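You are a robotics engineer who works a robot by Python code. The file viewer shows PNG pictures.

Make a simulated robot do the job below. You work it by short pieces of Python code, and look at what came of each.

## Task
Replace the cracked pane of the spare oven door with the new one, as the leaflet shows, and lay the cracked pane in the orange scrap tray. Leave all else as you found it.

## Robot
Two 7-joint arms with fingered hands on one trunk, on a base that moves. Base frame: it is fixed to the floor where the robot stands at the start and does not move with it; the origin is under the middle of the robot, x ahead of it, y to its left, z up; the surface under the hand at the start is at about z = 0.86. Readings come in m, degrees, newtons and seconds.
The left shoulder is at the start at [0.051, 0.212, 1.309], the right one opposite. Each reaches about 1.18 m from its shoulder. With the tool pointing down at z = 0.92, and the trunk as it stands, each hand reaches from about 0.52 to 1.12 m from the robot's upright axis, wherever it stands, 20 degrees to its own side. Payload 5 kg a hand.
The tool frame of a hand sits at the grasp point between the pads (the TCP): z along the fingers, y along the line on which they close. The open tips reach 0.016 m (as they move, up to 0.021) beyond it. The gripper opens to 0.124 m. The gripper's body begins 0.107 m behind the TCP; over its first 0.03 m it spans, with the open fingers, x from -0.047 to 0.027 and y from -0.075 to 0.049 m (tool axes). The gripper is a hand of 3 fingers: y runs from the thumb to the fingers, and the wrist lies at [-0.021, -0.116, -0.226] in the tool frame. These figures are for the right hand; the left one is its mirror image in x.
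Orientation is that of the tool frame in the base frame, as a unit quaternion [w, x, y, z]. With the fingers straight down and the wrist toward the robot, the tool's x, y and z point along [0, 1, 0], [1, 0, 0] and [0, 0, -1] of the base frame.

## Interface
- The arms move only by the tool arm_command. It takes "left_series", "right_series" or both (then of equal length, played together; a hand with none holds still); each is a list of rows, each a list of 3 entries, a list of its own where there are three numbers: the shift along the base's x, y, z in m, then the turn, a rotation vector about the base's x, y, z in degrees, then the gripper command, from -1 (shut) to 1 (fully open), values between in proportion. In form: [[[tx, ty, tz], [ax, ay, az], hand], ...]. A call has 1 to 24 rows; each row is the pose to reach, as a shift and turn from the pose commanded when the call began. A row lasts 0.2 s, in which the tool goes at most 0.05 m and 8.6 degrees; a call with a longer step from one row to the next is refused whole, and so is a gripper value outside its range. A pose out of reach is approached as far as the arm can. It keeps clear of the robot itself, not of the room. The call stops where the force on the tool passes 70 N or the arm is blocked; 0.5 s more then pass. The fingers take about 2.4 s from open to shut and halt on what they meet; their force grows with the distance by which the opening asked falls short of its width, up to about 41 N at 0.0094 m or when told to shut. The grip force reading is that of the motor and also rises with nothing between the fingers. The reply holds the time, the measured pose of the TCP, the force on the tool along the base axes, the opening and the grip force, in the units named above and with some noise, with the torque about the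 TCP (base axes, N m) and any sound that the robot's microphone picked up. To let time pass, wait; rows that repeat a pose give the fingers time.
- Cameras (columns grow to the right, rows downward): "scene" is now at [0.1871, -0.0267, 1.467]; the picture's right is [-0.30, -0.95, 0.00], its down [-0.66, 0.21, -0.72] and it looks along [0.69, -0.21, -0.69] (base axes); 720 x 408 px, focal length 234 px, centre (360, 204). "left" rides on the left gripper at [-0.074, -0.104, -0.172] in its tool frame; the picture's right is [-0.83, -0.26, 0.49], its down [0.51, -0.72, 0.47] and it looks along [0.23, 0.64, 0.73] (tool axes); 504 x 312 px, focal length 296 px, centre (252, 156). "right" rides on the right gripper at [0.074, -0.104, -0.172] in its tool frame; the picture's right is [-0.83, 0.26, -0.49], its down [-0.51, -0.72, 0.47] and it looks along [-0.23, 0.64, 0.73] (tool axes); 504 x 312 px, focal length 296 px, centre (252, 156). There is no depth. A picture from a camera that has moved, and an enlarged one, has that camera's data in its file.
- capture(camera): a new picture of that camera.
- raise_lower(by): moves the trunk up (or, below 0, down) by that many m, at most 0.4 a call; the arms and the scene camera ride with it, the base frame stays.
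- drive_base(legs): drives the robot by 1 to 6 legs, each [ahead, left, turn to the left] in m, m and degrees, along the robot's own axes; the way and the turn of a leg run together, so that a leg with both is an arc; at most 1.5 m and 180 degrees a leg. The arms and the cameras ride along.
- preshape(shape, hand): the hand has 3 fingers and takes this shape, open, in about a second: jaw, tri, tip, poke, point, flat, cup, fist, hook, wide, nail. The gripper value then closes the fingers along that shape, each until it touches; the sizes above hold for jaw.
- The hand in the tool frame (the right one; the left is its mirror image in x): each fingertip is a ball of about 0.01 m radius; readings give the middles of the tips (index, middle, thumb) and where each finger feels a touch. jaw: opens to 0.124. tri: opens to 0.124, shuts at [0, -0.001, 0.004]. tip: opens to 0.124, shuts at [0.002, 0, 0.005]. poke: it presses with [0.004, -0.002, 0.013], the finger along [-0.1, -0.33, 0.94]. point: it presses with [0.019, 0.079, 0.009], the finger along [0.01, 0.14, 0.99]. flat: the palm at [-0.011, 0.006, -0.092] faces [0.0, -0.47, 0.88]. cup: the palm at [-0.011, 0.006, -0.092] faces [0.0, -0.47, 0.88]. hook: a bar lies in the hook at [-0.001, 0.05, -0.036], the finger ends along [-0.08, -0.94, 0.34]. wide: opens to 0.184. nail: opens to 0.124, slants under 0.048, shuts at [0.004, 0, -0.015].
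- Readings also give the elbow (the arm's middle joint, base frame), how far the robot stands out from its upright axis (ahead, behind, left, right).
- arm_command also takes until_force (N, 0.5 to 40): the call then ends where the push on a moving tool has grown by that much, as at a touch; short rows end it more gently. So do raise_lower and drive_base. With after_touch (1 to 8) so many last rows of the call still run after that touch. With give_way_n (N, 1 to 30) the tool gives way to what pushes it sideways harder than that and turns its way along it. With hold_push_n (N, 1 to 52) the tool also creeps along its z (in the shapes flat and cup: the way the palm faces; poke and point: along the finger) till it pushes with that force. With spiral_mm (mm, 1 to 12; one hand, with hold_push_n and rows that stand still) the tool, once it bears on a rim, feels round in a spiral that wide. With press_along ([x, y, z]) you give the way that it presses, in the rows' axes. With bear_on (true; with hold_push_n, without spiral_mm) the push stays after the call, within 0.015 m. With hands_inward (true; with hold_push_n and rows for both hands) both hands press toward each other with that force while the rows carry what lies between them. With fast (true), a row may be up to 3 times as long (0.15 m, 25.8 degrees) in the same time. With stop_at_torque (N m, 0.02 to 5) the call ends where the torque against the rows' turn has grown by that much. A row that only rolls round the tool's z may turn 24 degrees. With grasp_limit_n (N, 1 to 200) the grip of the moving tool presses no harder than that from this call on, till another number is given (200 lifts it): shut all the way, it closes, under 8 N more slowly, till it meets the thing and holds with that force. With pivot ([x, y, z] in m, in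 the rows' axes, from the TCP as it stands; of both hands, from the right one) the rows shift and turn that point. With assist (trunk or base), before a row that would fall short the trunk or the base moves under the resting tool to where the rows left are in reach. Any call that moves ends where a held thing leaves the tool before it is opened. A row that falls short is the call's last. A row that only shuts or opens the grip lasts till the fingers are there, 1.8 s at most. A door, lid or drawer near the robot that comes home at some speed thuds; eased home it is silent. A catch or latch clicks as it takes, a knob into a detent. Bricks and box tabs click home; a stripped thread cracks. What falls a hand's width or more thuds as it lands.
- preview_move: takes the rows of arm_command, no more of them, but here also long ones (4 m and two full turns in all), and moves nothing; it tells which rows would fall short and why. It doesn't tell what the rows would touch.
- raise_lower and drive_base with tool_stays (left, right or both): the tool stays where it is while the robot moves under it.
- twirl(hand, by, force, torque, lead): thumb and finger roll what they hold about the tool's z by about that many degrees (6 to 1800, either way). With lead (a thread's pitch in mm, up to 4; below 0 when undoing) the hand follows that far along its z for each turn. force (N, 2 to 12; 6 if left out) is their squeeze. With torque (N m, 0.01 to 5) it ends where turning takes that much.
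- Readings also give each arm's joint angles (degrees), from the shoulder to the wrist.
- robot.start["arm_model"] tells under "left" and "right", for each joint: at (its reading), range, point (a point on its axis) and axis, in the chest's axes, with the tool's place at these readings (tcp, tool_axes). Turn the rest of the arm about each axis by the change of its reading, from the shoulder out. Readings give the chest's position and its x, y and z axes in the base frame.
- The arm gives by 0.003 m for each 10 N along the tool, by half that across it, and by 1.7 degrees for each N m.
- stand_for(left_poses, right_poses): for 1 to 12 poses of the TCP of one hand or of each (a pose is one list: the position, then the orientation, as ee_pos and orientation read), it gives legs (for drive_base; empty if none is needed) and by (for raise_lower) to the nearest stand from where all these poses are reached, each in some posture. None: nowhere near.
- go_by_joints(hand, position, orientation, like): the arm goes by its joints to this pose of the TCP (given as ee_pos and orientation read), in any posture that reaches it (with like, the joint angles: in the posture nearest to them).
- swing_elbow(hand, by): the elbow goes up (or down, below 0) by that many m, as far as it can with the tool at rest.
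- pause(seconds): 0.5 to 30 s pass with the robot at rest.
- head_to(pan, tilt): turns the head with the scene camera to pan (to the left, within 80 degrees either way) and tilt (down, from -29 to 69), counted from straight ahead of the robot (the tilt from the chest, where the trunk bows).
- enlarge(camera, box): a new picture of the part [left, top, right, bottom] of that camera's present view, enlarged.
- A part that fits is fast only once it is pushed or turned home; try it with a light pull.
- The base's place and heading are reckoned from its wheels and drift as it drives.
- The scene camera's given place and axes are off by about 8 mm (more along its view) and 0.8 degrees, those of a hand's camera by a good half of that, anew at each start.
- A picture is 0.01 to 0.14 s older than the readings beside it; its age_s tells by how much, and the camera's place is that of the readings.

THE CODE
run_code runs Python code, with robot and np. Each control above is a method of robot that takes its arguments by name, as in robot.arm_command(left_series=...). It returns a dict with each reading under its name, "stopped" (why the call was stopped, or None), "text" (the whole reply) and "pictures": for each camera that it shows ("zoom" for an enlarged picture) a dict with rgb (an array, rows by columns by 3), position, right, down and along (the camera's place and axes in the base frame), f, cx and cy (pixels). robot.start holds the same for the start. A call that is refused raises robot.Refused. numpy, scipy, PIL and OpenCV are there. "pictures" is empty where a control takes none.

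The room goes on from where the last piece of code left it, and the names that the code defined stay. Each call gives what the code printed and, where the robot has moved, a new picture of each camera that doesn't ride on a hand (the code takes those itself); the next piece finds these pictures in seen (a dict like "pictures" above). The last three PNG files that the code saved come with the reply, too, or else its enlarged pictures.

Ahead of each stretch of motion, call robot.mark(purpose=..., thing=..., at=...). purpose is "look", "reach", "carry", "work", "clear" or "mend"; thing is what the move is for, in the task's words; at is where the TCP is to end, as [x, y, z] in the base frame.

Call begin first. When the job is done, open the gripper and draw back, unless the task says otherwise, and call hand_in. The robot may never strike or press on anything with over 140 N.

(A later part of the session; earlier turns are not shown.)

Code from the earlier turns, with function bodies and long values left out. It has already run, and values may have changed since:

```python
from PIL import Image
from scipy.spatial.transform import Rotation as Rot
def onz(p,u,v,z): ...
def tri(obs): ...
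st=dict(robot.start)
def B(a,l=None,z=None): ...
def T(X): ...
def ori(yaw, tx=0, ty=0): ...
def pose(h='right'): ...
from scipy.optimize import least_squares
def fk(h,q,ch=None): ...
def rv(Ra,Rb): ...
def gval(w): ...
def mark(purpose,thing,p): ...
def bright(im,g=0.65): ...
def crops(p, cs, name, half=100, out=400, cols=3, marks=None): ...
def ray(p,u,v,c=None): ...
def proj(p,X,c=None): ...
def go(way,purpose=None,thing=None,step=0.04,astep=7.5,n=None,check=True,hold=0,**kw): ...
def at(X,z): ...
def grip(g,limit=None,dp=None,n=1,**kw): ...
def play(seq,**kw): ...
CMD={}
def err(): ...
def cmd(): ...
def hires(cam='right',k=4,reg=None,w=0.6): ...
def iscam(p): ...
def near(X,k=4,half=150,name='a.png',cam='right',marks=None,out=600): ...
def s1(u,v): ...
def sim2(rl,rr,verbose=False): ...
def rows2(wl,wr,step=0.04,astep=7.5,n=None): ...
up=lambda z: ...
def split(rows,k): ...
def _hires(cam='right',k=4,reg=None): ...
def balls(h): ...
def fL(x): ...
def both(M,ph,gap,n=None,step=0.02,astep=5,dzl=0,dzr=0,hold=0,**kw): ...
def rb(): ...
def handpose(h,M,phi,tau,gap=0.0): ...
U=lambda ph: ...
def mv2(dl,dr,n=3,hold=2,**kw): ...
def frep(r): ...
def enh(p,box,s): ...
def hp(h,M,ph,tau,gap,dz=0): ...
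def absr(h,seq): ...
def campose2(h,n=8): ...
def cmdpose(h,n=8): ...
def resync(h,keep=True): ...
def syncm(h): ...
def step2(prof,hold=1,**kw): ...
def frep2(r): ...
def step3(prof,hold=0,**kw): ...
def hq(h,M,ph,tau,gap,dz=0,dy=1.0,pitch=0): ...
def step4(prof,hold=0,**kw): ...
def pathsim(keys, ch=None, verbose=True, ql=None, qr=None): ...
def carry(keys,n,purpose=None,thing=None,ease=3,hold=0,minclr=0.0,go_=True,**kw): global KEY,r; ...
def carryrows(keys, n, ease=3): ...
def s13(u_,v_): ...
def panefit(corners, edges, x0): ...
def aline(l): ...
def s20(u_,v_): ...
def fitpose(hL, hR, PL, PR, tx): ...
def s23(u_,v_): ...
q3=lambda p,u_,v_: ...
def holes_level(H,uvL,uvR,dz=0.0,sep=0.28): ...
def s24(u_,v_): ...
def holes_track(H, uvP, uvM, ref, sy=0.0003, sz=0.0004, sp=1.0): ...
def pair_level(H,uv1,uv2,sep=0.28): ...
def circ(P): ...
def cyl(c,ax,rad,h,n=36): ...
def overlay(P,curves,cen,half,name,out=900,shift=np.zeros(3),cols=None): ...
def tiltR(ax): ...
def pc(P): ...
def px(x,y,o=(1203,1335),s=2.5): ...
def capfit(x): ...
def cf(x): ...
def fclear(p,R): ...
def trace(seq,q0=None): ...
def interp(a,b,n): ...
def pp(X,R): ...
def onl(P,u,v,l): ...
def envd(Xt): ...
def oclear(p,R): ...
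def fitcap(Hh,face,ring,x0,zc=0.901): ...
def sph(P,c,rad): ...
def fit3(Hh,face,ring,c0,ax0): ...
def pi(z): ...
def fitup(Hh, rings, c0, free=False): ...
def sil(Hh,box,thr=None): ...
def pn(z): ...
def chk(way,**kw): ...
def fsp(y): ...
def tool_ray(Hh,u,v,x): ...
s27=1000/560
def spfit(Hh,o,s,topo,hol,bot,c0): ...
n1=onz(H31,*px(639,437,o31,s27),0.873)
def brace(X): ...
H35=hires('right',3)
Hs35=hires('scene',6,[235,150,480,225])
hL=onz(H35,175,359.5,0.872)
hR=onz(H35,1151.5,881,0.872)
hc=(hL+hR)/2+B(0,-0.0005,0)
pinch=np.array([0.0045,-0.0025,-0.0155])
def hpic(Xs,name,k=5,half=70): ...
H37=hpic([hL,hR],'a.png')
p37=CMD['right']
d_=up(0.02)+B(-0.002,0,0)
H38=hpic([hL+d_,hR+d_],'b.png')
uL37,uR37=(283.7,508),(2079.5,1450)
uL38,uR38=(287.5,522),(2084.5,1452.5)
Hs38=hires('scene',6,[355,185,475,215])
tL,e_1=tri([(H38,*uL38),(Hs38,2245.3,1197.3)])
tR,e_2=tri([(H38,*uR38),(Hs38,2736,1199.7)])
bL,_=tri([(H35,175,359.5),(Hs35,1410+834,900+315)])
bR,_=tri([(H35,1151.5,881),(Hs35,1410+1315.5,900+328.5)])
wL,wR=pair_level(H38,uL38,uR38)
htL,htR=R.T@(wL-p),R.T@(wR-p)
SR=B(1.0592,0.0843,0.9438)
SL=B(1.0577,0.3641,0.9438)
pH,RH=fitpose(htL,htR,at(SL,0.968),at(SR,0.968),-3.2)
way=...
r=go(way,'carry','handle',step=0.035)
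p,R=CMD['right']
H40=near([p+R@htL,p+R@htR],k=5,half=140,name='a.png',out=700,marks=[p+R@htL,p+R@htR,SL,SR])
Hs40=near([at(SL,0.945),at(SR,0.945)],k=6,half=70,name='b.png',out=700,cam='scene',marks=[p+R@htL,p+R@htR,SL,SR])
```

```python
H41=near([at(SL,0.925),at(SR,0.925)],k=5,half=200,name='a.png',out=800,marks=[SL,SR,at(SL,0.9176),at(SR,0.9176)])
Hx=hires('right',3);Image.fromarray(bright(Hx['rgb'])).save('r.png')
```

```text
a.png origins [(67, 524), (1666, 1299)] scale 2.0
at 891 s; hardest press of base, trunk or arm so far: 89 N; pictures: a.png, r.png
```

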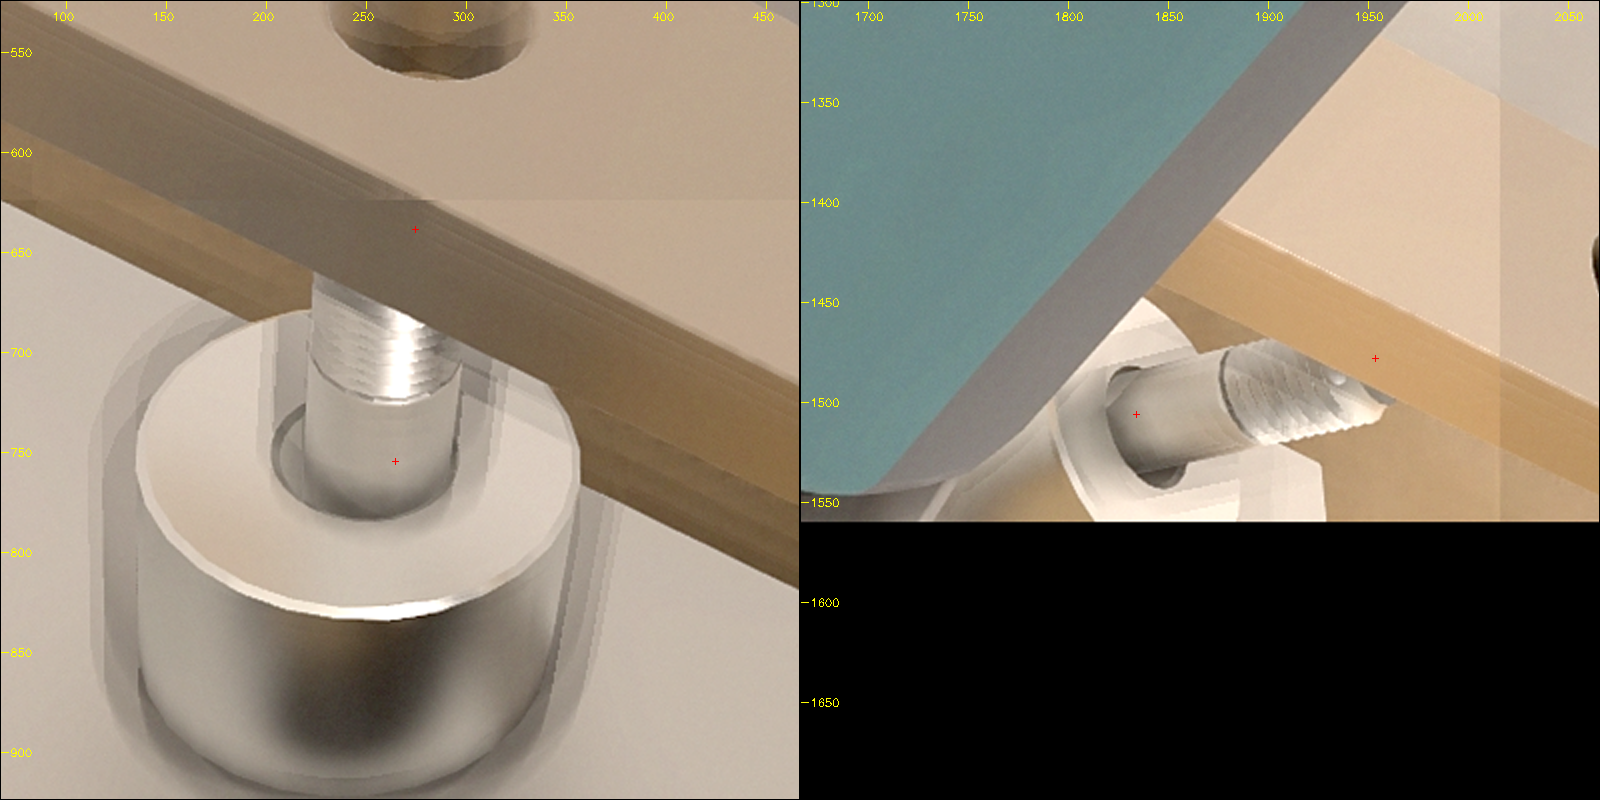

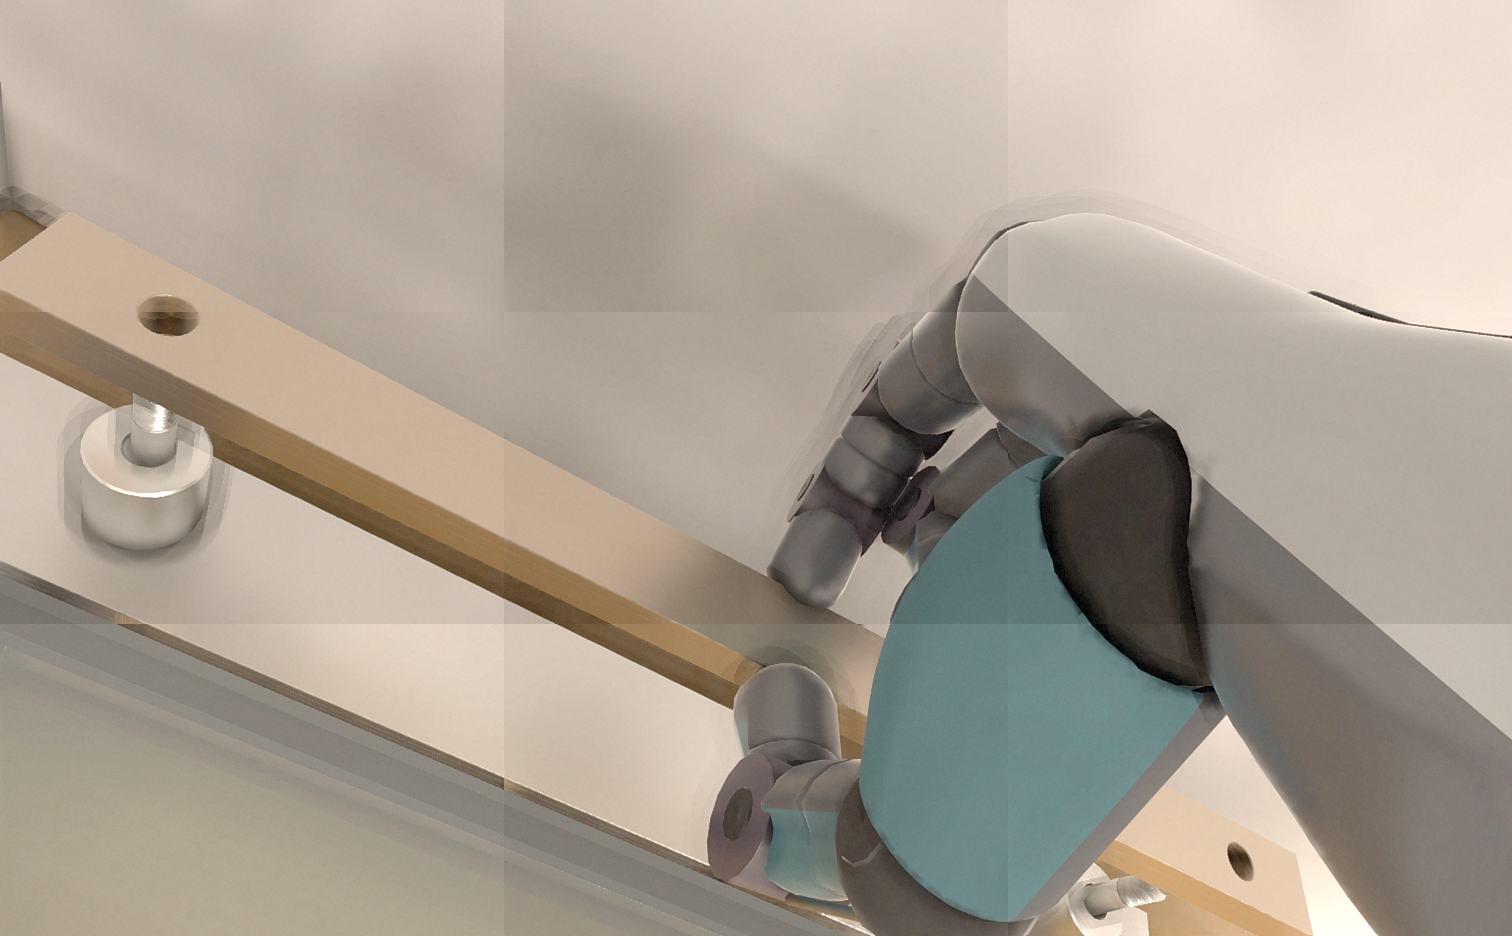

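```python
uL40=(145+342/2.5,368+401/2.5);uR40=(1941+358/2.5,1308+344/2.5)
sL1,sR1=pair_level(H41,(257,757.5),(1837.5,1509.5));sL2,sR2=pair_level(H41,(260.3,699.5),(1887.5,1497.2))
print('studs foot',T(sL1),T(sR1));print('studs ring',T(sL2),T(sR2))
wL,wR=pair_level(H40,uL40,uR40);print('holes level',T(wL),T(wR))
X1,e=tri([(H40,*uL40),(Hs40,1434+285.5/5,1045+219.5/5)]);print('hole L tri',T(X1),e)
X2,e=tri([(H41,260.3,699.5),(Hs40,1434+388/5,1045+452/5)]);print('ring L tri',T(X2),e)
X3,e=tri([(H41,257,757.5),(Hs40,1434+410/5,1045+535/5)]);print('foot L tri',T(X3),e)
def other(Hh,uv,X):
    o,d=ray(Hh,*uv);s=least_squares(lambda s:np.linalg.norm(o+d*s-X)-0.28,[0.3]).x[0];return o+d*s
print('R from L: hole',T(other(H40,uR40,X1)),'ring',T(other(H41,(1887.5,1497.2),X2)),'foot',T(other(H41,(1837.5,1509.5),X3)))
```

```text
studs foot [1.0564 0.3643 0.9184] [1.0585 0.0843 0.9184]
studs ring [1.0574 0.365  0.9303] [1.0583 0.085  0.9303]
holes level [1.0553 0.363  0.9678] [1.0601 0.083  0.9678]
hole L tri [1.0582 0.3647 0.9637] [7.968428634694533e-05, 7.968428634685262e-05]
ring L tri [1.058  0.3651 0.9295] [0.0002444500563206159, 0.0002444500563204931]
foot L tri [1.0557 0.3645 0.9192] [0.0005215862760631042, 0.0005215862760633103]
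R from L: hole [1.0592 0.0848 0.969 ] ring [1.0582 0.0851 0.9304] foot [1.0584 0.0845 0.9185]
at 891 s; hardest press of base, trunk or arm so far: 89 N; pictures: none, as the robot has not moved
```

```python
p0,R0=CMD['right'];g0=p0+R0@pinch
R1=Rot.from_rotvec(B(np.radians(1.2),0,0)).as_matrix()@R0
sh=B(-0.0006,0.0002,0)
dz=[0.003,0.007,0.010,0.0125,0.015,0.018,0.022,0.026,0.030,0.033,0.0355,0.0375]
mark('carry','handle',pp(g0+sh-up(0.0375),R1)[0])
r=play([(*pp(g0+sh-up(z),R1),-1) for z in dz],until_force=4)
print(r['right_fingertips'],T(cmd()+CMD['right'][1]@pinch-g0))
H42=near([at(SL,0.935),at(SR,0.935)],k=5,half=170,name='a.png',out=700,marks=[SL,SR])
Hs42=near([at(SL,0.935),at(SR,0.935)],k=6,half=70,name='b.png',out=600,cam='scene',marks=[SL,SR])
```

```text
right t 893.6 T [1.062  0.2208 0.9139] yaw -1.48 z [ 0.063  0.014 -0.998] F [ 0.5 -1.1  1.6] M [0.02 0.03 0.  ] w 0.0145 gf 14.1 q [87.7, 22.3, -79.6, 86.4, 29.3, -84.3, 84.4] clr (0.024, 'hand', 'wall') stop None
  extra {'right_touch': [[0.0037, 0.0087, -0.0131], None, [0.0015, -0.013, -0.014]]}
[[0.005, 0.0157, -0.0147], [-0.0132, -0.0018, -0.0703], [0.0031, -0.0207, -0.0167]] [-0.0006  0.0002 -0.0375]
a.png origins [(125, 335), (1953, 1269)] scale 2.0588235294117645
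b.png origins [(1440, 1059), (1932, 1053)] scale 4.285714285714286
at 894 s; hardest press of base, trunk or arm so far: 89 N; pictures: scene, a.png, b.png
```

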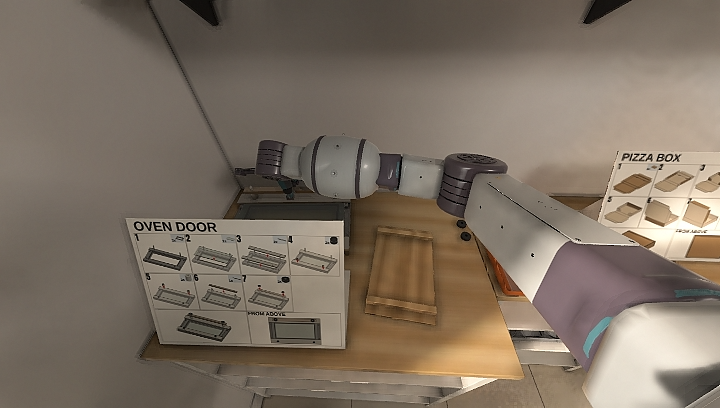

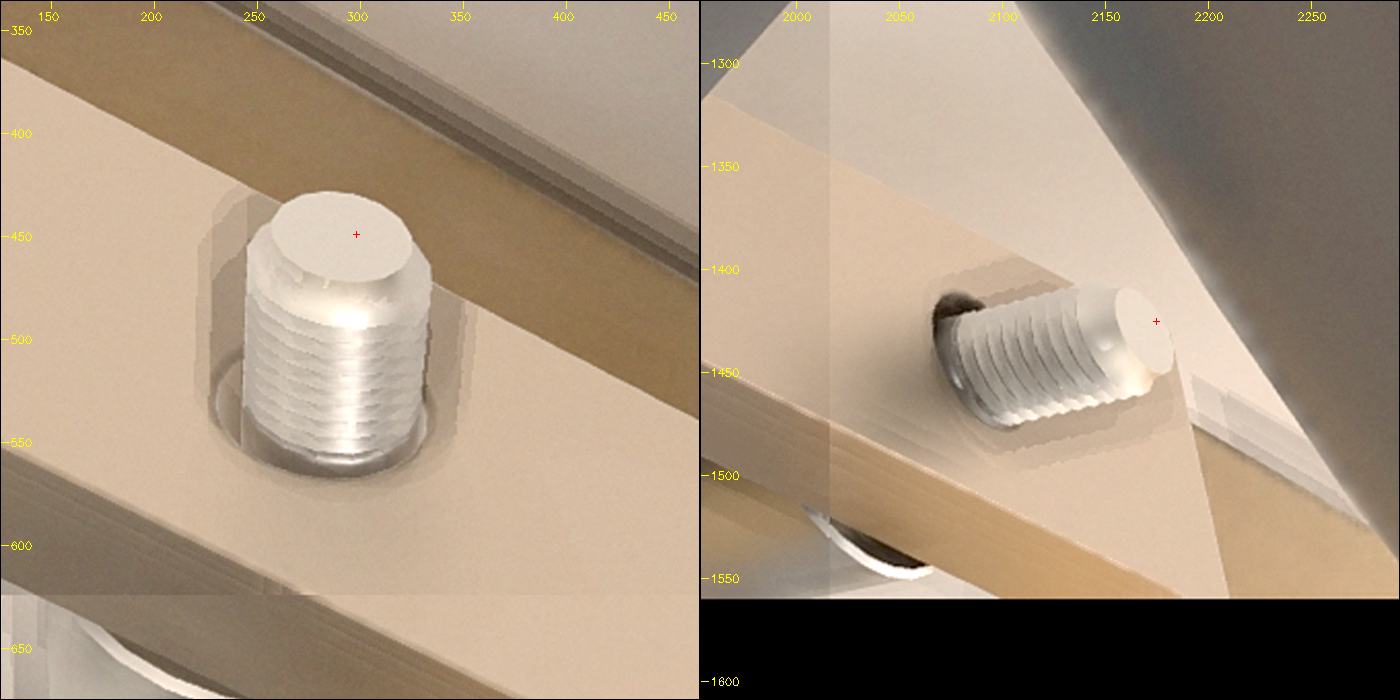

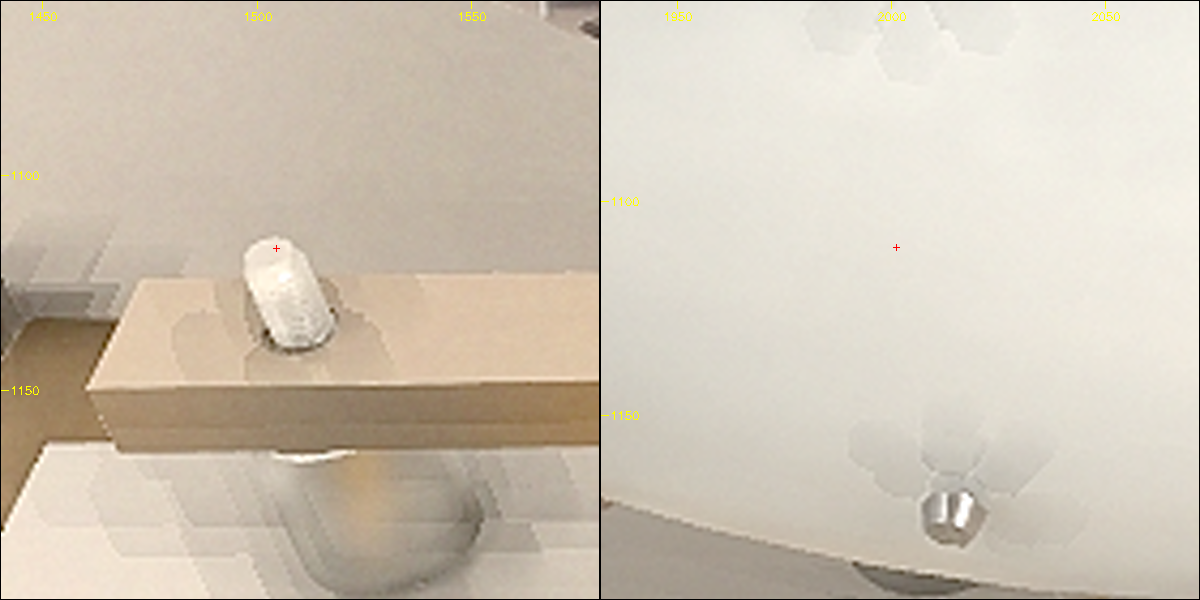

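```python
p0,R0=CMD['right'];g=gval(0.030)
mark('clear','handle',p0+up(0.04))
r=play([(p0+B(-0.0012,0,0),R0,g)],quiet=True)
pinch=np.array([0.0042,-0.002,-0.0155])
Rn=ori(30,-3.2);g=gval(0.035)
way=[(p0+up(0.025)+B(-0.003,0,0),R0,None),(p0+up(0.05)+B(-0.04,-0.06,0),ori(3,-3.2),g),(B(0.95,-0.1,0.945),ori(18,-3.2),g),(pp(at(n1,0.925)+B(0.005,0.035,0),Rn)[0],Rn,g),(pp(at(n1,0.898),Rn)[0],Rn,g)]
chk(way)
r=go(way,'reach','knurled nut',step=0.04)
print(r['right_fingertips'],err())
H43=near([at(n1,0.87)+B(0.018,0.003,0)],k=4,half=280,name='a.png',out=1000,marks=[at(n1,0.873),B(0.950,-0.336,0.873)])
Hs43=hires('scene',6,[235,165,360,225]);Image.fromarray(bright(Hs43['rgb'][1020:1300,1410:2160])).resize((1500,560),Image.LANCZOS).save('b.png')
```

```text
17 (((0.024, 'hand', 'wall'), 29, np.float64(0.0)), 17, np.float64(0.0), array([ 74.,  96., -85., 121.,  48., -26.,  39.]))
[('leaf', 0.06, 'cam'), ('brace', 0.118, 'cam'), ('lwall', 0.15, 'cam')] (0.011, 'idx2', 'wall')
right t 898.2 T [ 0.9043 -0.3369  0.8808] yaw 30.13 z [ 0.049  0.03  -0.998] F [ 0.5  0.5 -0.1] M [-0.01  0.03  0.  ] w 0.0347 gf 0.1 q [70.1, 95.6, -82.1, 121.3, 46.9, -25.0, 40.2] clr (0.094, 'hand', 'table') stop None
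[[0.0037, 0.0275, -0.0156], [-0.0132, -0.0044, -0.0579], [0.0024, -0.0283, -0.0168]] ('read', array([-0.5, -1.9, -1.8]), array([ 0.09, -0.07,  0.13]), 'cam', array([ 0.6, -0.9, -1.8]), array([-0.07, -0.07,  0.16]))
a.png origins [(750, 562)] scale 1.7857142857142858
at 898 s; hardest press of base, trunk or arm so far: 89 N; pictures: scene, a.png, b.png
```

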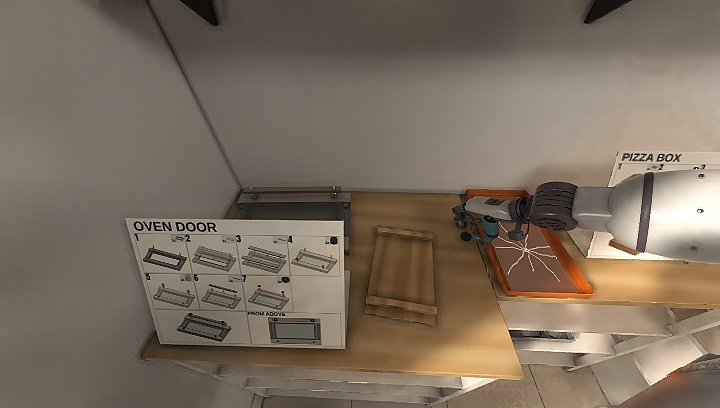

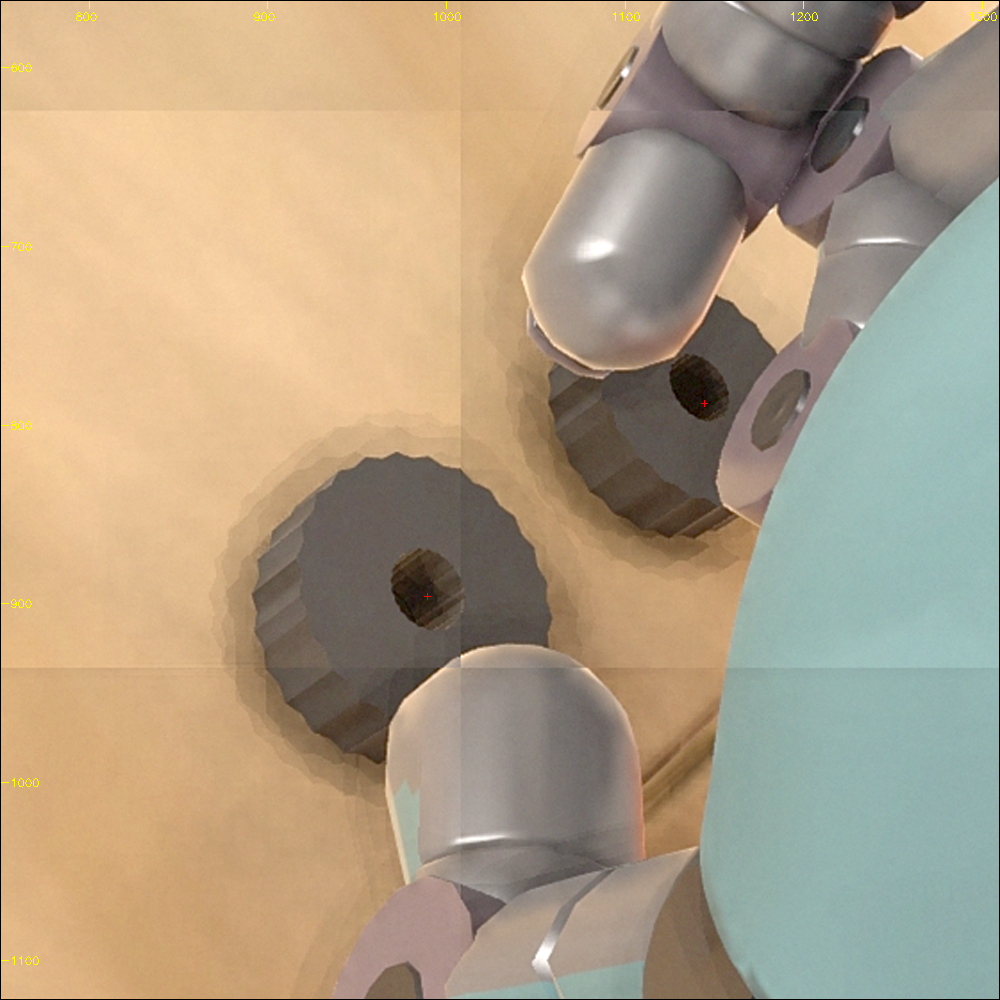

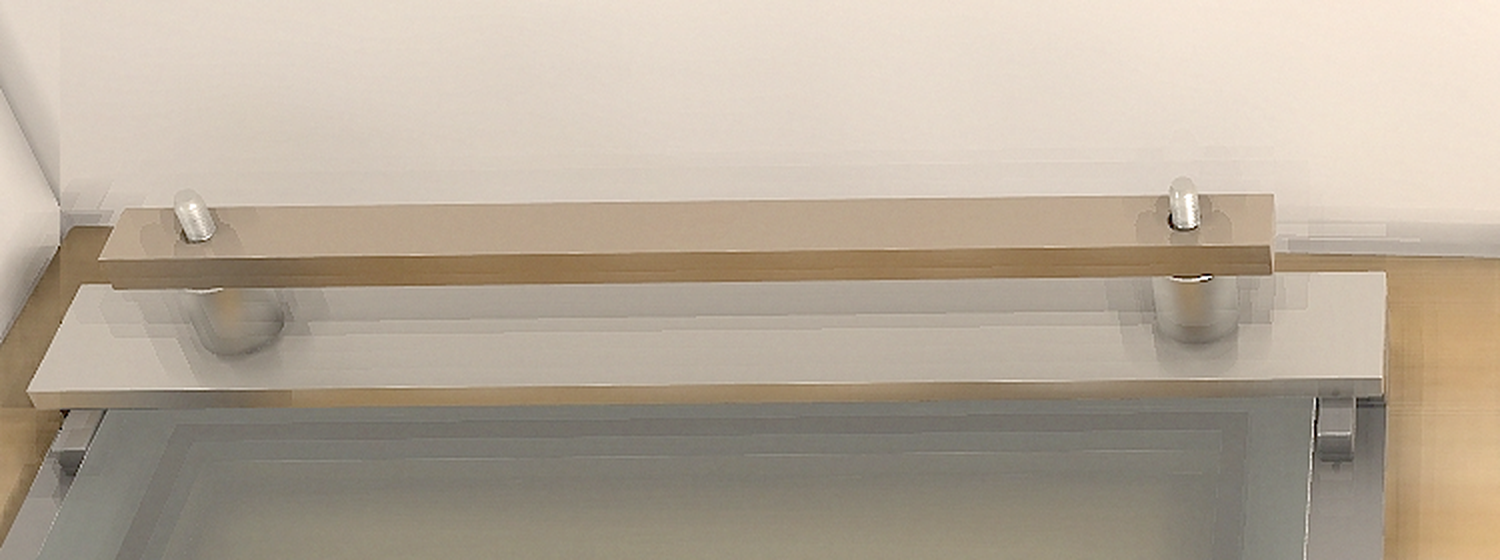

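```python
o43=(750,562)
n1=onz(H43,*px(428,589,o43,s27),0.873);n2=onz(H43,*px(699,387,o43,s27),0.873);print(T(n1),T(n2))
pg=pp(at(n1,0.870),Rn)[0];print('n2 in tool',Rn.T@(n2-pg))
mark('reach','knurled nut',pg)
r=play([(*pp(at(n1,z),Rn),gval(0.035)) for z in (0.893,0.888,0.883,0.878,0.875,0.873,0.8715,0.870,0.8688)],until_force=2.5)
print(r['right_fingertips'],[T(b).round(4) for b in balls('right')])
if max(b[2] for b in (balls('right')[0],balls('right')[2]))<0.8725:
    r=grip(-1,limit=8,n=3)
    print(r['right_fingertips'],[T(b).round(4) for b in balls('right')])
H44=near([at(n1,0.868)],k=6,half=250,name='a.png',out=1000,marks=[at(n1,0.873)])
```

```text
[ 0.9008 -0.3322  0.873 ] [ 0.951  -0.3341  0.873 ]
n2 in tool [-0.0225  0.0407 -0.0161]
right t 900.5 T [ 0.9058 -0.3349  0.8559] yaw 30.13 z [ 0.047  0.024 -0.999] F [0.7 0.6 2.1] M [-0.03  0.04  0.  ] w 0.0347 gf 0.0 q [68.9, 93.7, -83.5, 119.6, 42.2, -23.7, 43.9] clr (0.068, 'hand', 'table') stop stopped in row 9 (right hand): the force on the tool changed by as much as was asked; the commanded pose now lies on the row's line, as far along as the tool got
  extra {'right_touch': [None, None, [0.0028, -0.0289, -0.0056]], 'stopped in row 9 (right hand)': "the force on the tool changed by as much as was asked; the commanded pose now lies on the row's line, as far along as the tool got"}
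[[0.0037, 0.0275, -0.0156], [-0.0132, -0.0044, -0.0579], [0.003, -0.0277, -0.0161]] [array([ 0.9269, -0.3183,  0.8729]), array([ 0.9059, -0.3499,  0.9135]), array([ 0.8796, -0.3465,  0.8705])]
a.png origins [(1332, 1031)] scale 2.0
at 901 s; hardest press of base, trunk or arm so far: 89 N; pictures: scene, a.png
```

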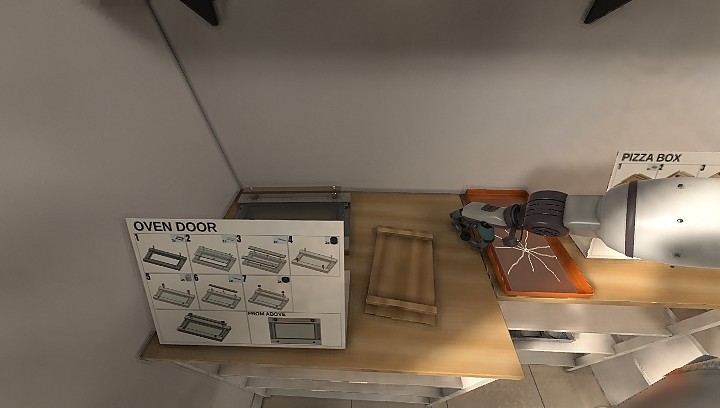

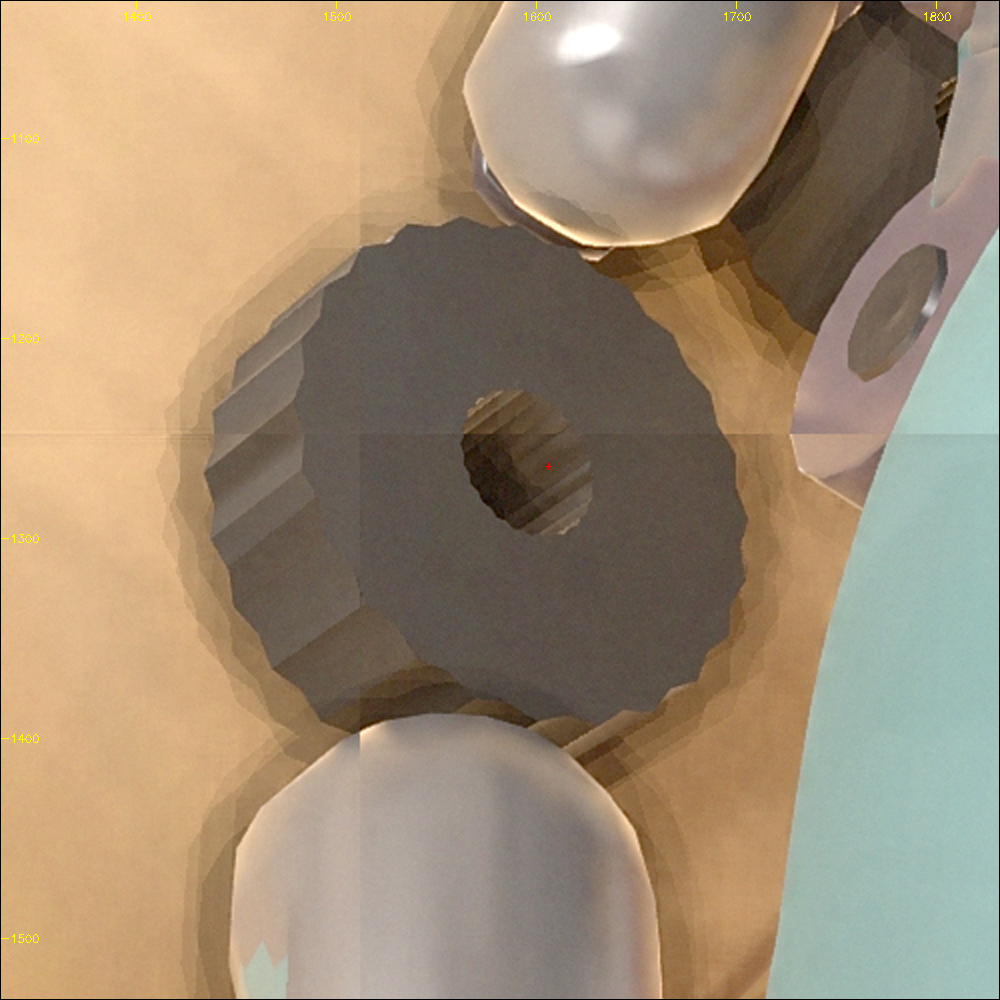

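```python
p0,R0=CMD['right'];tn=np.array([0.003,-0.029,-0.0056])
R1=R0@Rot.from_euler('x',1.5,degrees=True).as_matrix()
p1=p0+R0@tn-R1@tn+R0@np.array([0.0008,0.0005,0])-up(0.0002)
mark('reach','knurled nut',p1)
r=play([(p1,R1,gval(0.031))]+[(p1,R1,-1)]*3,grasp_limit_n=8)
print(r['right_fingertips'],[T(b).round(4) for b in balls('right')])
H44=near([at(n1,0.868)],k=6,half=250,name='a.png',out=1000,marks=[at(n1,0.873)])
```

```text
right t 902.0 T [ 0.905  -0.3332  0.8546] yaw 30.13 z [ 0.028  0.018 -0.999] F [ 0.1 -0.5  0.2] M [ 0.   -0.03  0.02] w 0.0263 gf 7.6 q [68.9, 93.3, -82.9, 119.5, 44.6, -25.1, 41.9] clr (0.067, 'hand', 'table') stop None
  extra {'right_mean force': [0.22, -0.34, 0.53], 'right_touch': [[0.0061, 0.0144, -0.0154], None, [0.0035, -0.0139, -0.0167]]}
[[0.0047, 0.0214, -0.0149], [-0.0133, -0.0039, -0.0694], [0.0029, -0.0229, -0.0164]] [array([ 0.9207, -0.3186,  0.8702]), array([ 0.9063, -0.3478,  0.9238]), array([ 0.8833, -0.3424,  0.8702])]
a.png origins [(1344, 1036)] scale 2.0
at 902 s; hardest press of base, trunk or arm so far: 89 N; pictures: scene, a.png
```

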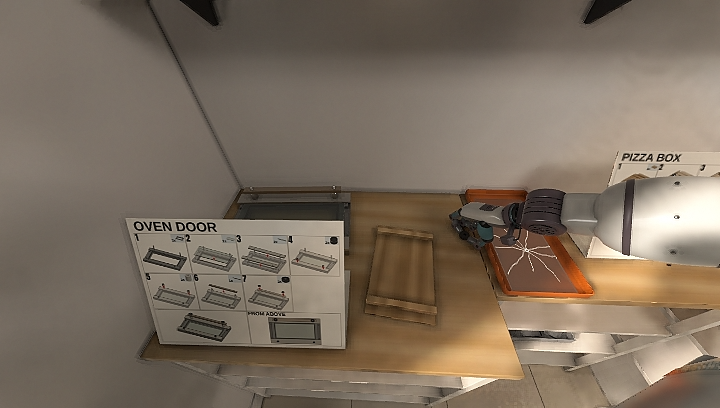

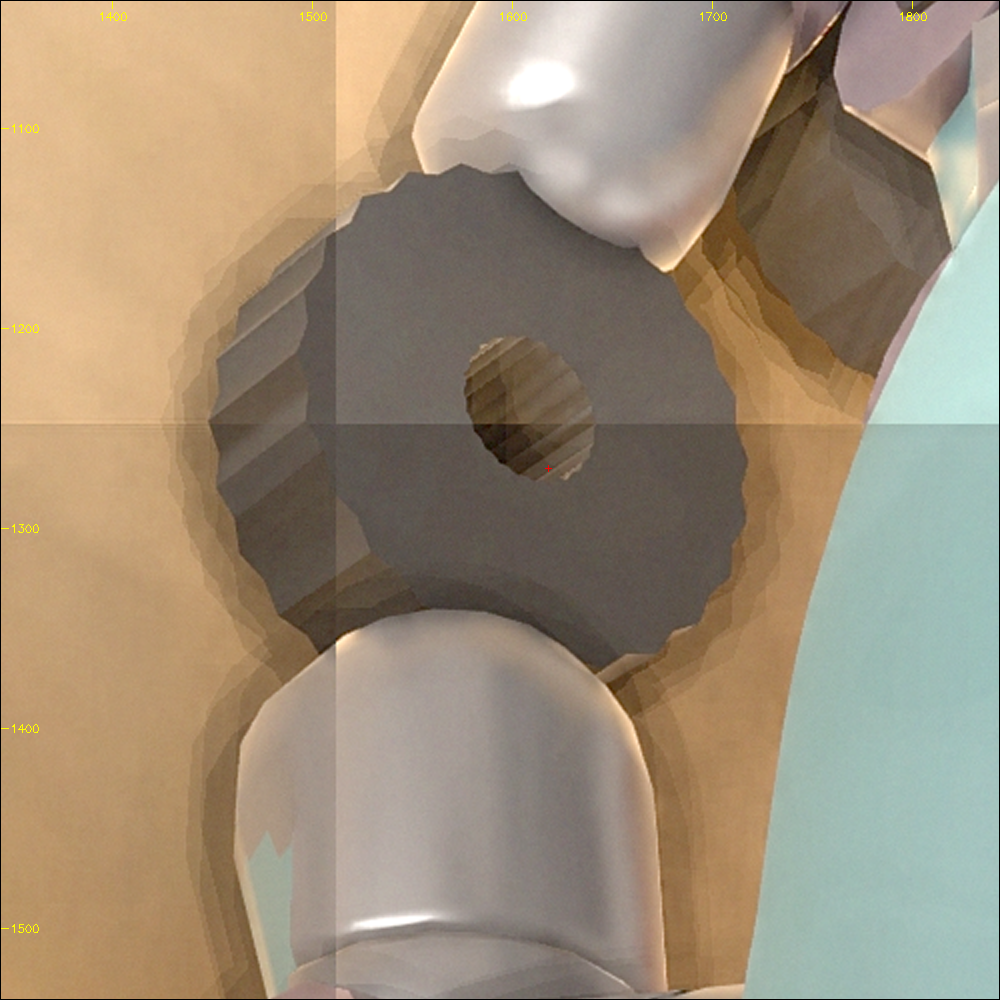

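```python
p,R=CMD['right'];tx=-1.7
ntop=onz(H44,*px(530,408,(1344,1036),2),0.873);hb=R.T@(ntop-up(0.013)-p);print(hb)
Rc=ori(72,tx)
way=[(p+up(0.04),None,None),(pc(B(0.93,-0.2,0.945)),ori(42,tx),None),(pc(B(0.99,0.08,0.968)),ori(62,tx),None),(pc(at(SL,0.968)+B(-0.015,-0.04,0)),Rc,None),(pc(at(SL,0.966)),Rc,None)]
chk(way)
r=go(way,'carry','knurled nut',step=0.045)
print(r['right_fingertips'],err())
H45=near([at(SL,0.962)],k=6,half=280,name='a.png',out=1000,marks=[SL,at(SL,0.979)])
Hs45=near([at(SL,0.955)],k=6,half=100,name='b.png',out=800,cam='scene',marks=[SL,at(SL,0.979)])
```

```text
[ 0.0048 -0.0001 -0.0062]
21 (((0.028, 'wrist', 'wall'), 36, np.float64(0.0)), 21, np.float64(0.0), array([ 93.,  13., -75.,  63.,  75., -53.,  -8.]))
[('leaf', 0.097, 'cam'), ('brace', 0.159, 'cam'), ('lwall', 0.048, 'idx2')] (0.029, 'mid', 'wall')
right t 906.1 T [1.0618 0.367  0.9594] yaw 72.03 z [ 0.006  0.03  -1.   ] F [-0.5 -0.1 -0.1] M [0.02 0.02 0.  ] w 0.0258 gf 8.1 q [93.0, 12.5, -75.0, 61.9, 75.5, -53.4, -8.2] clr (0.027, 'wrist', 'wall') stop None
  extra {'right_touch': [[0.0056, 0.0149, -0.015], None, [0.0029, -0.0137, -0.0159]]}
[[0.0047, 0.0214, -0.0149], [-0.0128, -0.0031, -0.0701], [0.0029, -0.0229, -0.0164]] ('read', array([-0.6,  4.1, -0.5]), array([0.08, 0.16, 0.03]), 'cam', array([ 0.6,  2.4, -1.5]), array([-0.05,  0.16,  0.03]))
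a.png origins [(1255, 1024)] scale 1.7857142857142858
b.png origins [(1397, 1002)] scale 4.0
at 906 s; hardest press of base, trunk or arm so far: 89 N; pictures: scene, a.png, b.png
```

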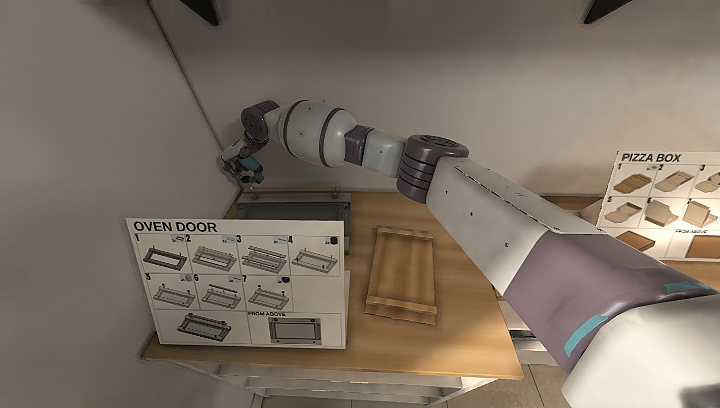

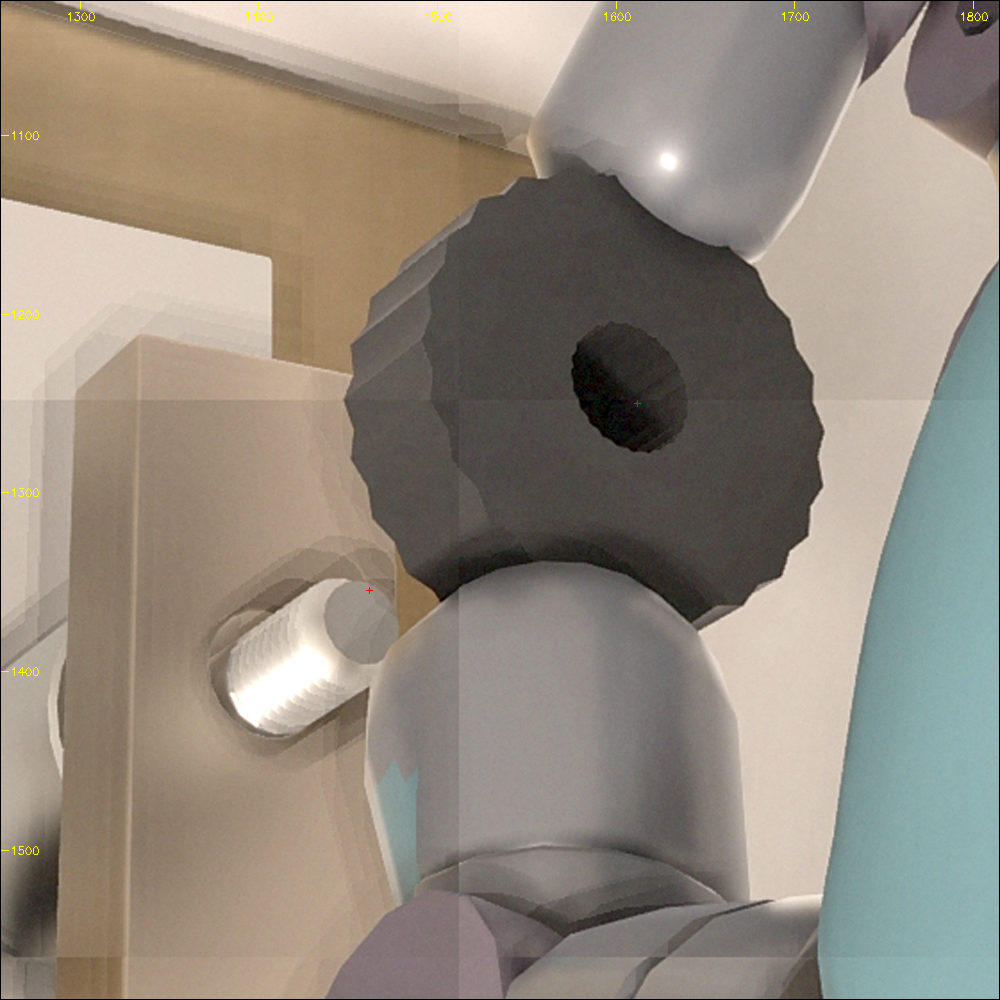

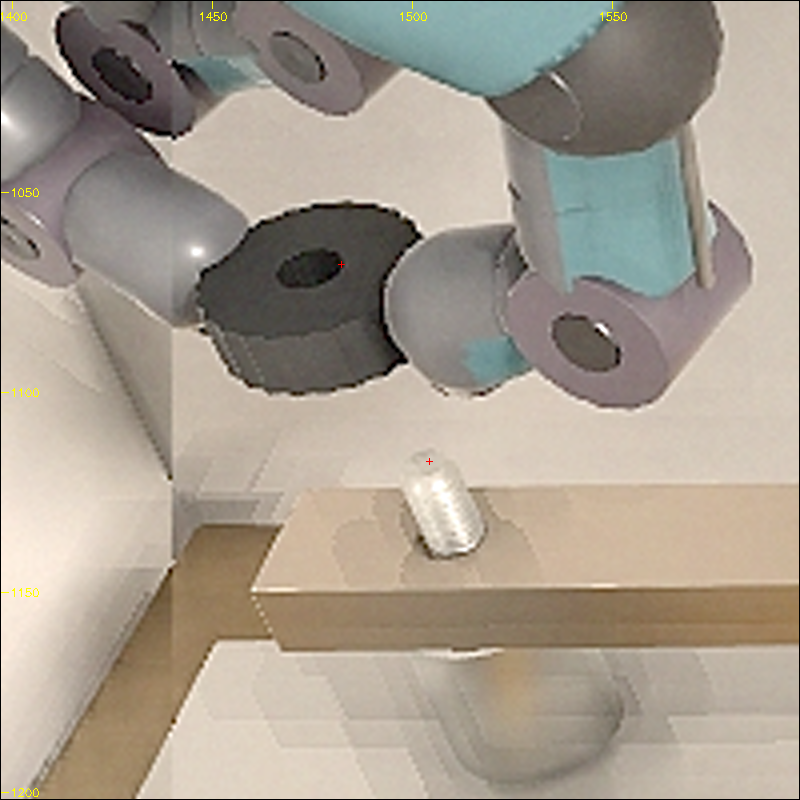

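```python
o45=(1255,1024);q45=(1397,1002)
pold=cmd();pcx,Rcx,W=cmdpose('right');F=np.array(st['right_fingertips']);pex=W[:2].mean(0)-CMD['right'][1]@F[:2].mean(0);print('exact cmd - CMD',T(pex-pold)*1000)
print('reading - CMD',T(pose()[0]-pold)*1000,'fk',T(fk('right',np.array(st['right_joint angles']))[0]-pold)*1000)
A=[(H45,*px(629.5,386.5,o45,s27)),(Hs45,*px(309,268,q45,4))]
Bq=[(H45,*px(362,622,o45,s27)),(Hs45,*px(424,461,q45,4))]
ztop=H45['tool'][0][2]+(H45['tool'][1]@hb)[2]+0.013
for n,ob,z in(('nut top',A,ztop),('stud top',Bq,0.9435)):
    X,e=tri(ob);print(n,T(X),np.round(e,4),[T(onz(*o_,z)) for o_ in ob])
print(px(629.5,386.5,o45,s27),px(530,408,(1344,1036),2))
print(T(H45['tool'][0]-pold)*1000)
```

```text
exact cmd - CMD [0.3746 0.0224 0.8341]
reading - CMD [-0.5785  4.0594 -0.4506] fk [ 0.3425  2.2055 -0.5072]
nut top [1.0564 0.3663 0.9796] [0.0015 0.0015] [array([1.0574, 0.3653, 0.9786]), array([1.0575, 0.3686, 0.9786])]
stud top [1.0554 0.3619 0.9461] [0.0012 0.0012] [array([1.0572, 0.3618, 0.9435]), array([1.0581, 0.365 , 0.9435])]
(1607.52, 1240.44) (1609.0, 1240.0)
[ 0.0112  1.2872 -0.3803]
at 906 s; hardest press of base, trunk or arm so far: 89 N; pictures: scene
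```

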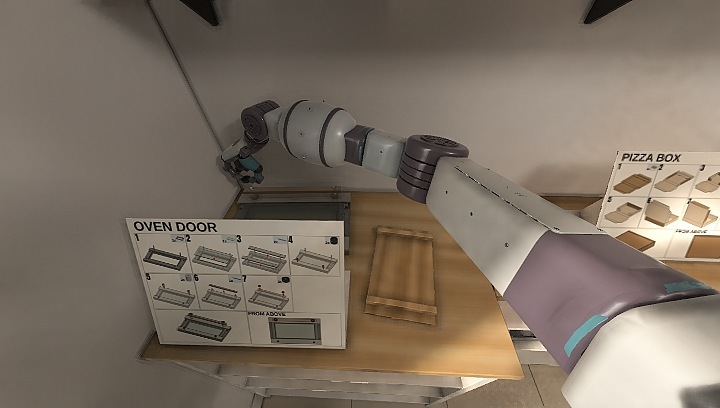

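```python
p0,R0=CMD['right']
mark('carry','knurled nut',p0-up(0.028))
r=play([(p0-up(0.004)+B(0,-0.0005,0),R0,-1),(p0-up(0.008)+B(0,-0.0005,0),R0,-1)])
print(err())
H46=near([at(SL,0.956)],k=6,half=280,name='a.png',out=1000,marks=[SL,at(SL,0.971)])
Hs46=near([at(SL,0.955)],k=6,half=100,name='b.png',out=800,cam='scene',marks=[SL,at(SL,0.971)])
```

```text
right t 906.9 T [1.0633 0.3643 0.9517] yaw 71.92 z [ 0.01   0.031 -0.999] F [ 0.7 -0.2 -0.8] M [ 0.02 -0.01 -0.02] w 0.0258 gf 8.0 q [92.4, 12.8, -75.0, 62.2, 75.1, -52.8, -8.3] clr (0.028, 'wrist', 'wall') stop None
  extra {'right_touch': [[0.0059, 0.0156, -0.0139], None, [0.003, -0.0143, -0.0152]]}
('read', array([ 0.9,  2. , -0.2]), array([ 0.18, -0.07, -0.08]), 'cam', array([ 2.5, -1.2, -0.1]), array([0.04, 0.  , 0.02]))
a.png origins [(1257, 1004)] scale 1.7857142857142858
b.png origins [(1398, 1002)] scale 4.0
at 907 s; hardest press of base, trunk or arm so far: 89 N; pictures: scene, a.png, b.png
```

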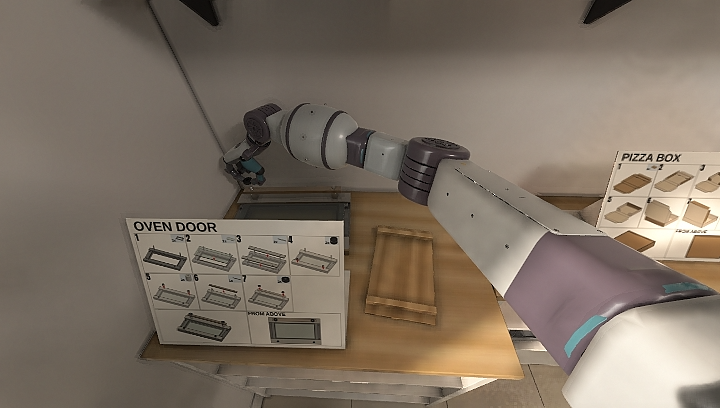

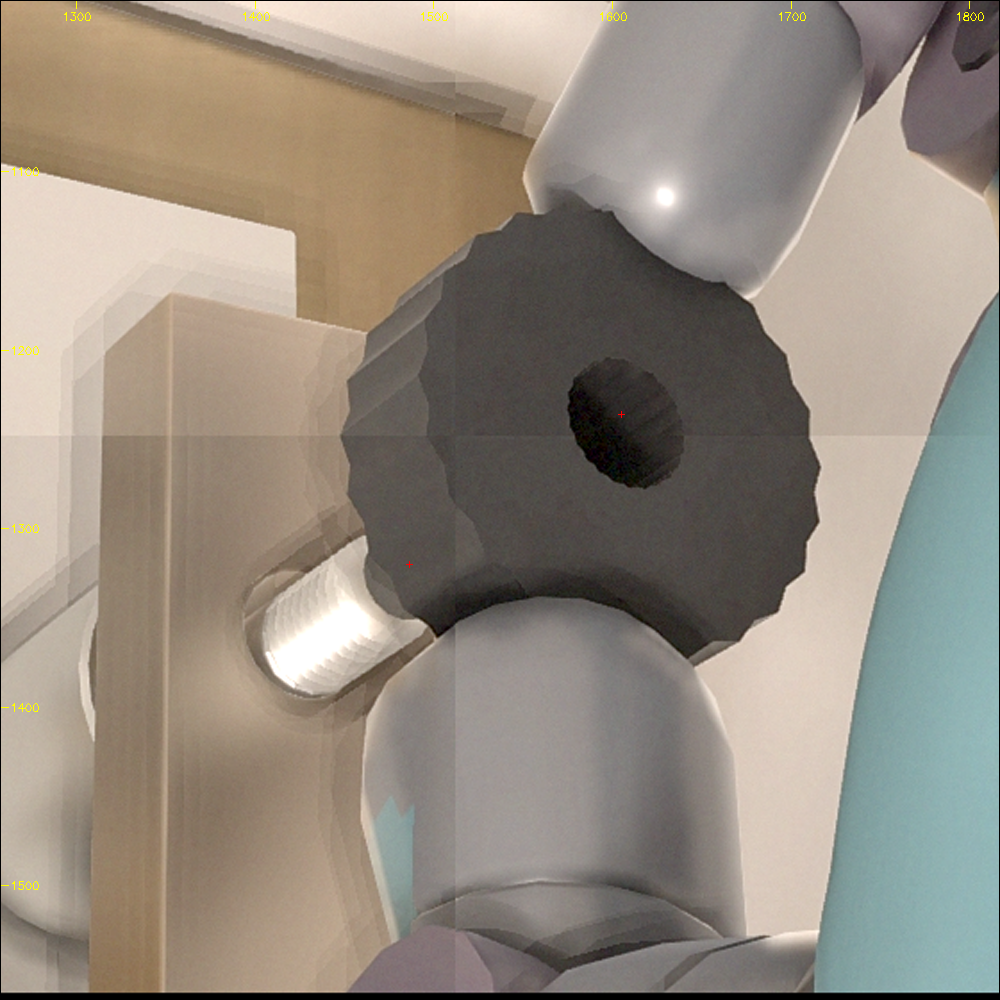

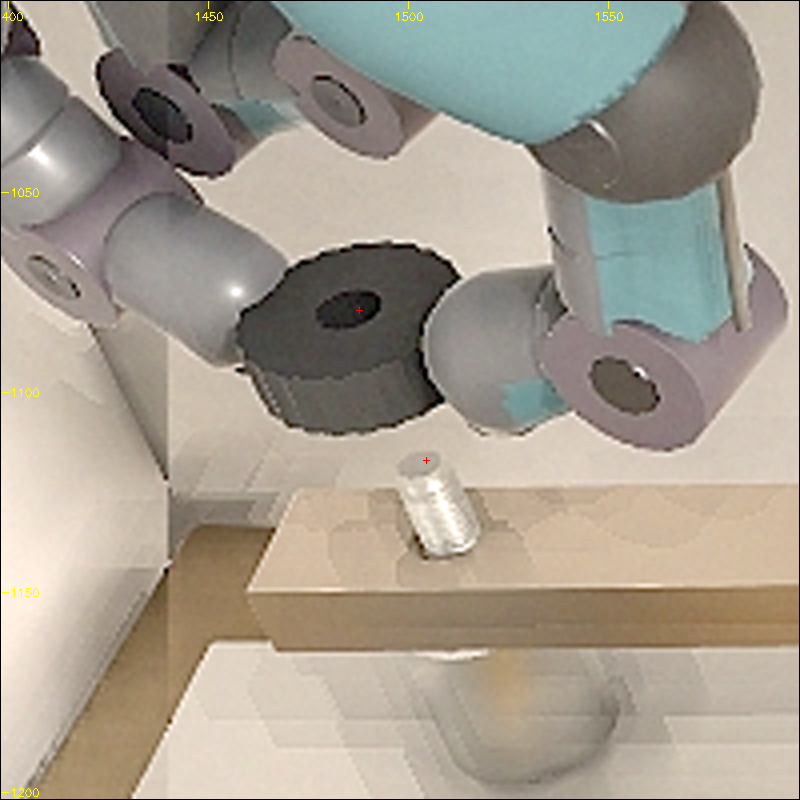

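```python
o46=(1257,1004);q46=(1398,1002)
d1=onz(H46,*px(171,293,o46,s27),0.930)-onz(H45,*px(140,336,o45,s27),0.930);d2=onz(H46,*px(297,635,o46,s27),0.930)-onz(H45,*px(262,676,o45,s27),0.930);print(T(d1),T(d2))
stud=onz(H45,*px(362,622,o45,s27),0.9435)+(d1+d2)/2
A=[(H46,*px(626,423,o46,s27)),(Hs46,*px(348,310,q46,4))]
Bq=[(H46,*proj(H46,stud)),(Hs46,*px(420,463,q46,4))]
ztop=H46['tool'][0][2]+(H46['tool'][1]@hb)[2]+0.013
for n,ob,z in(('nut top',A,ztop),('stud top',Bq,0.9435)):
    X,e=tri(ob);print(n,T(X),np.round(e,4),[T(onz(*o_,z)) for o_ in ob])
```

```text
[-0.0001  0.0014  0.    ] [-0.0001  0.0014  0.    ]
nut top [1.0577 0.3646 0.971 ] [0.001 0.001] [array([1.058 , 0.3636, 0.9709]), array([1.0578, 0.3658, 0.9709])]
stud top [1.0562 0.3634 0.9447] [0.0008 0.0008] [array([1.0572, 0.3633, 0.9435]), array([1.0575, 0.3651, 0.9435])]
at 907 s; hardest press of base, trunk or arm so far: 89 N; pictures: none, as the robot has not moved
```

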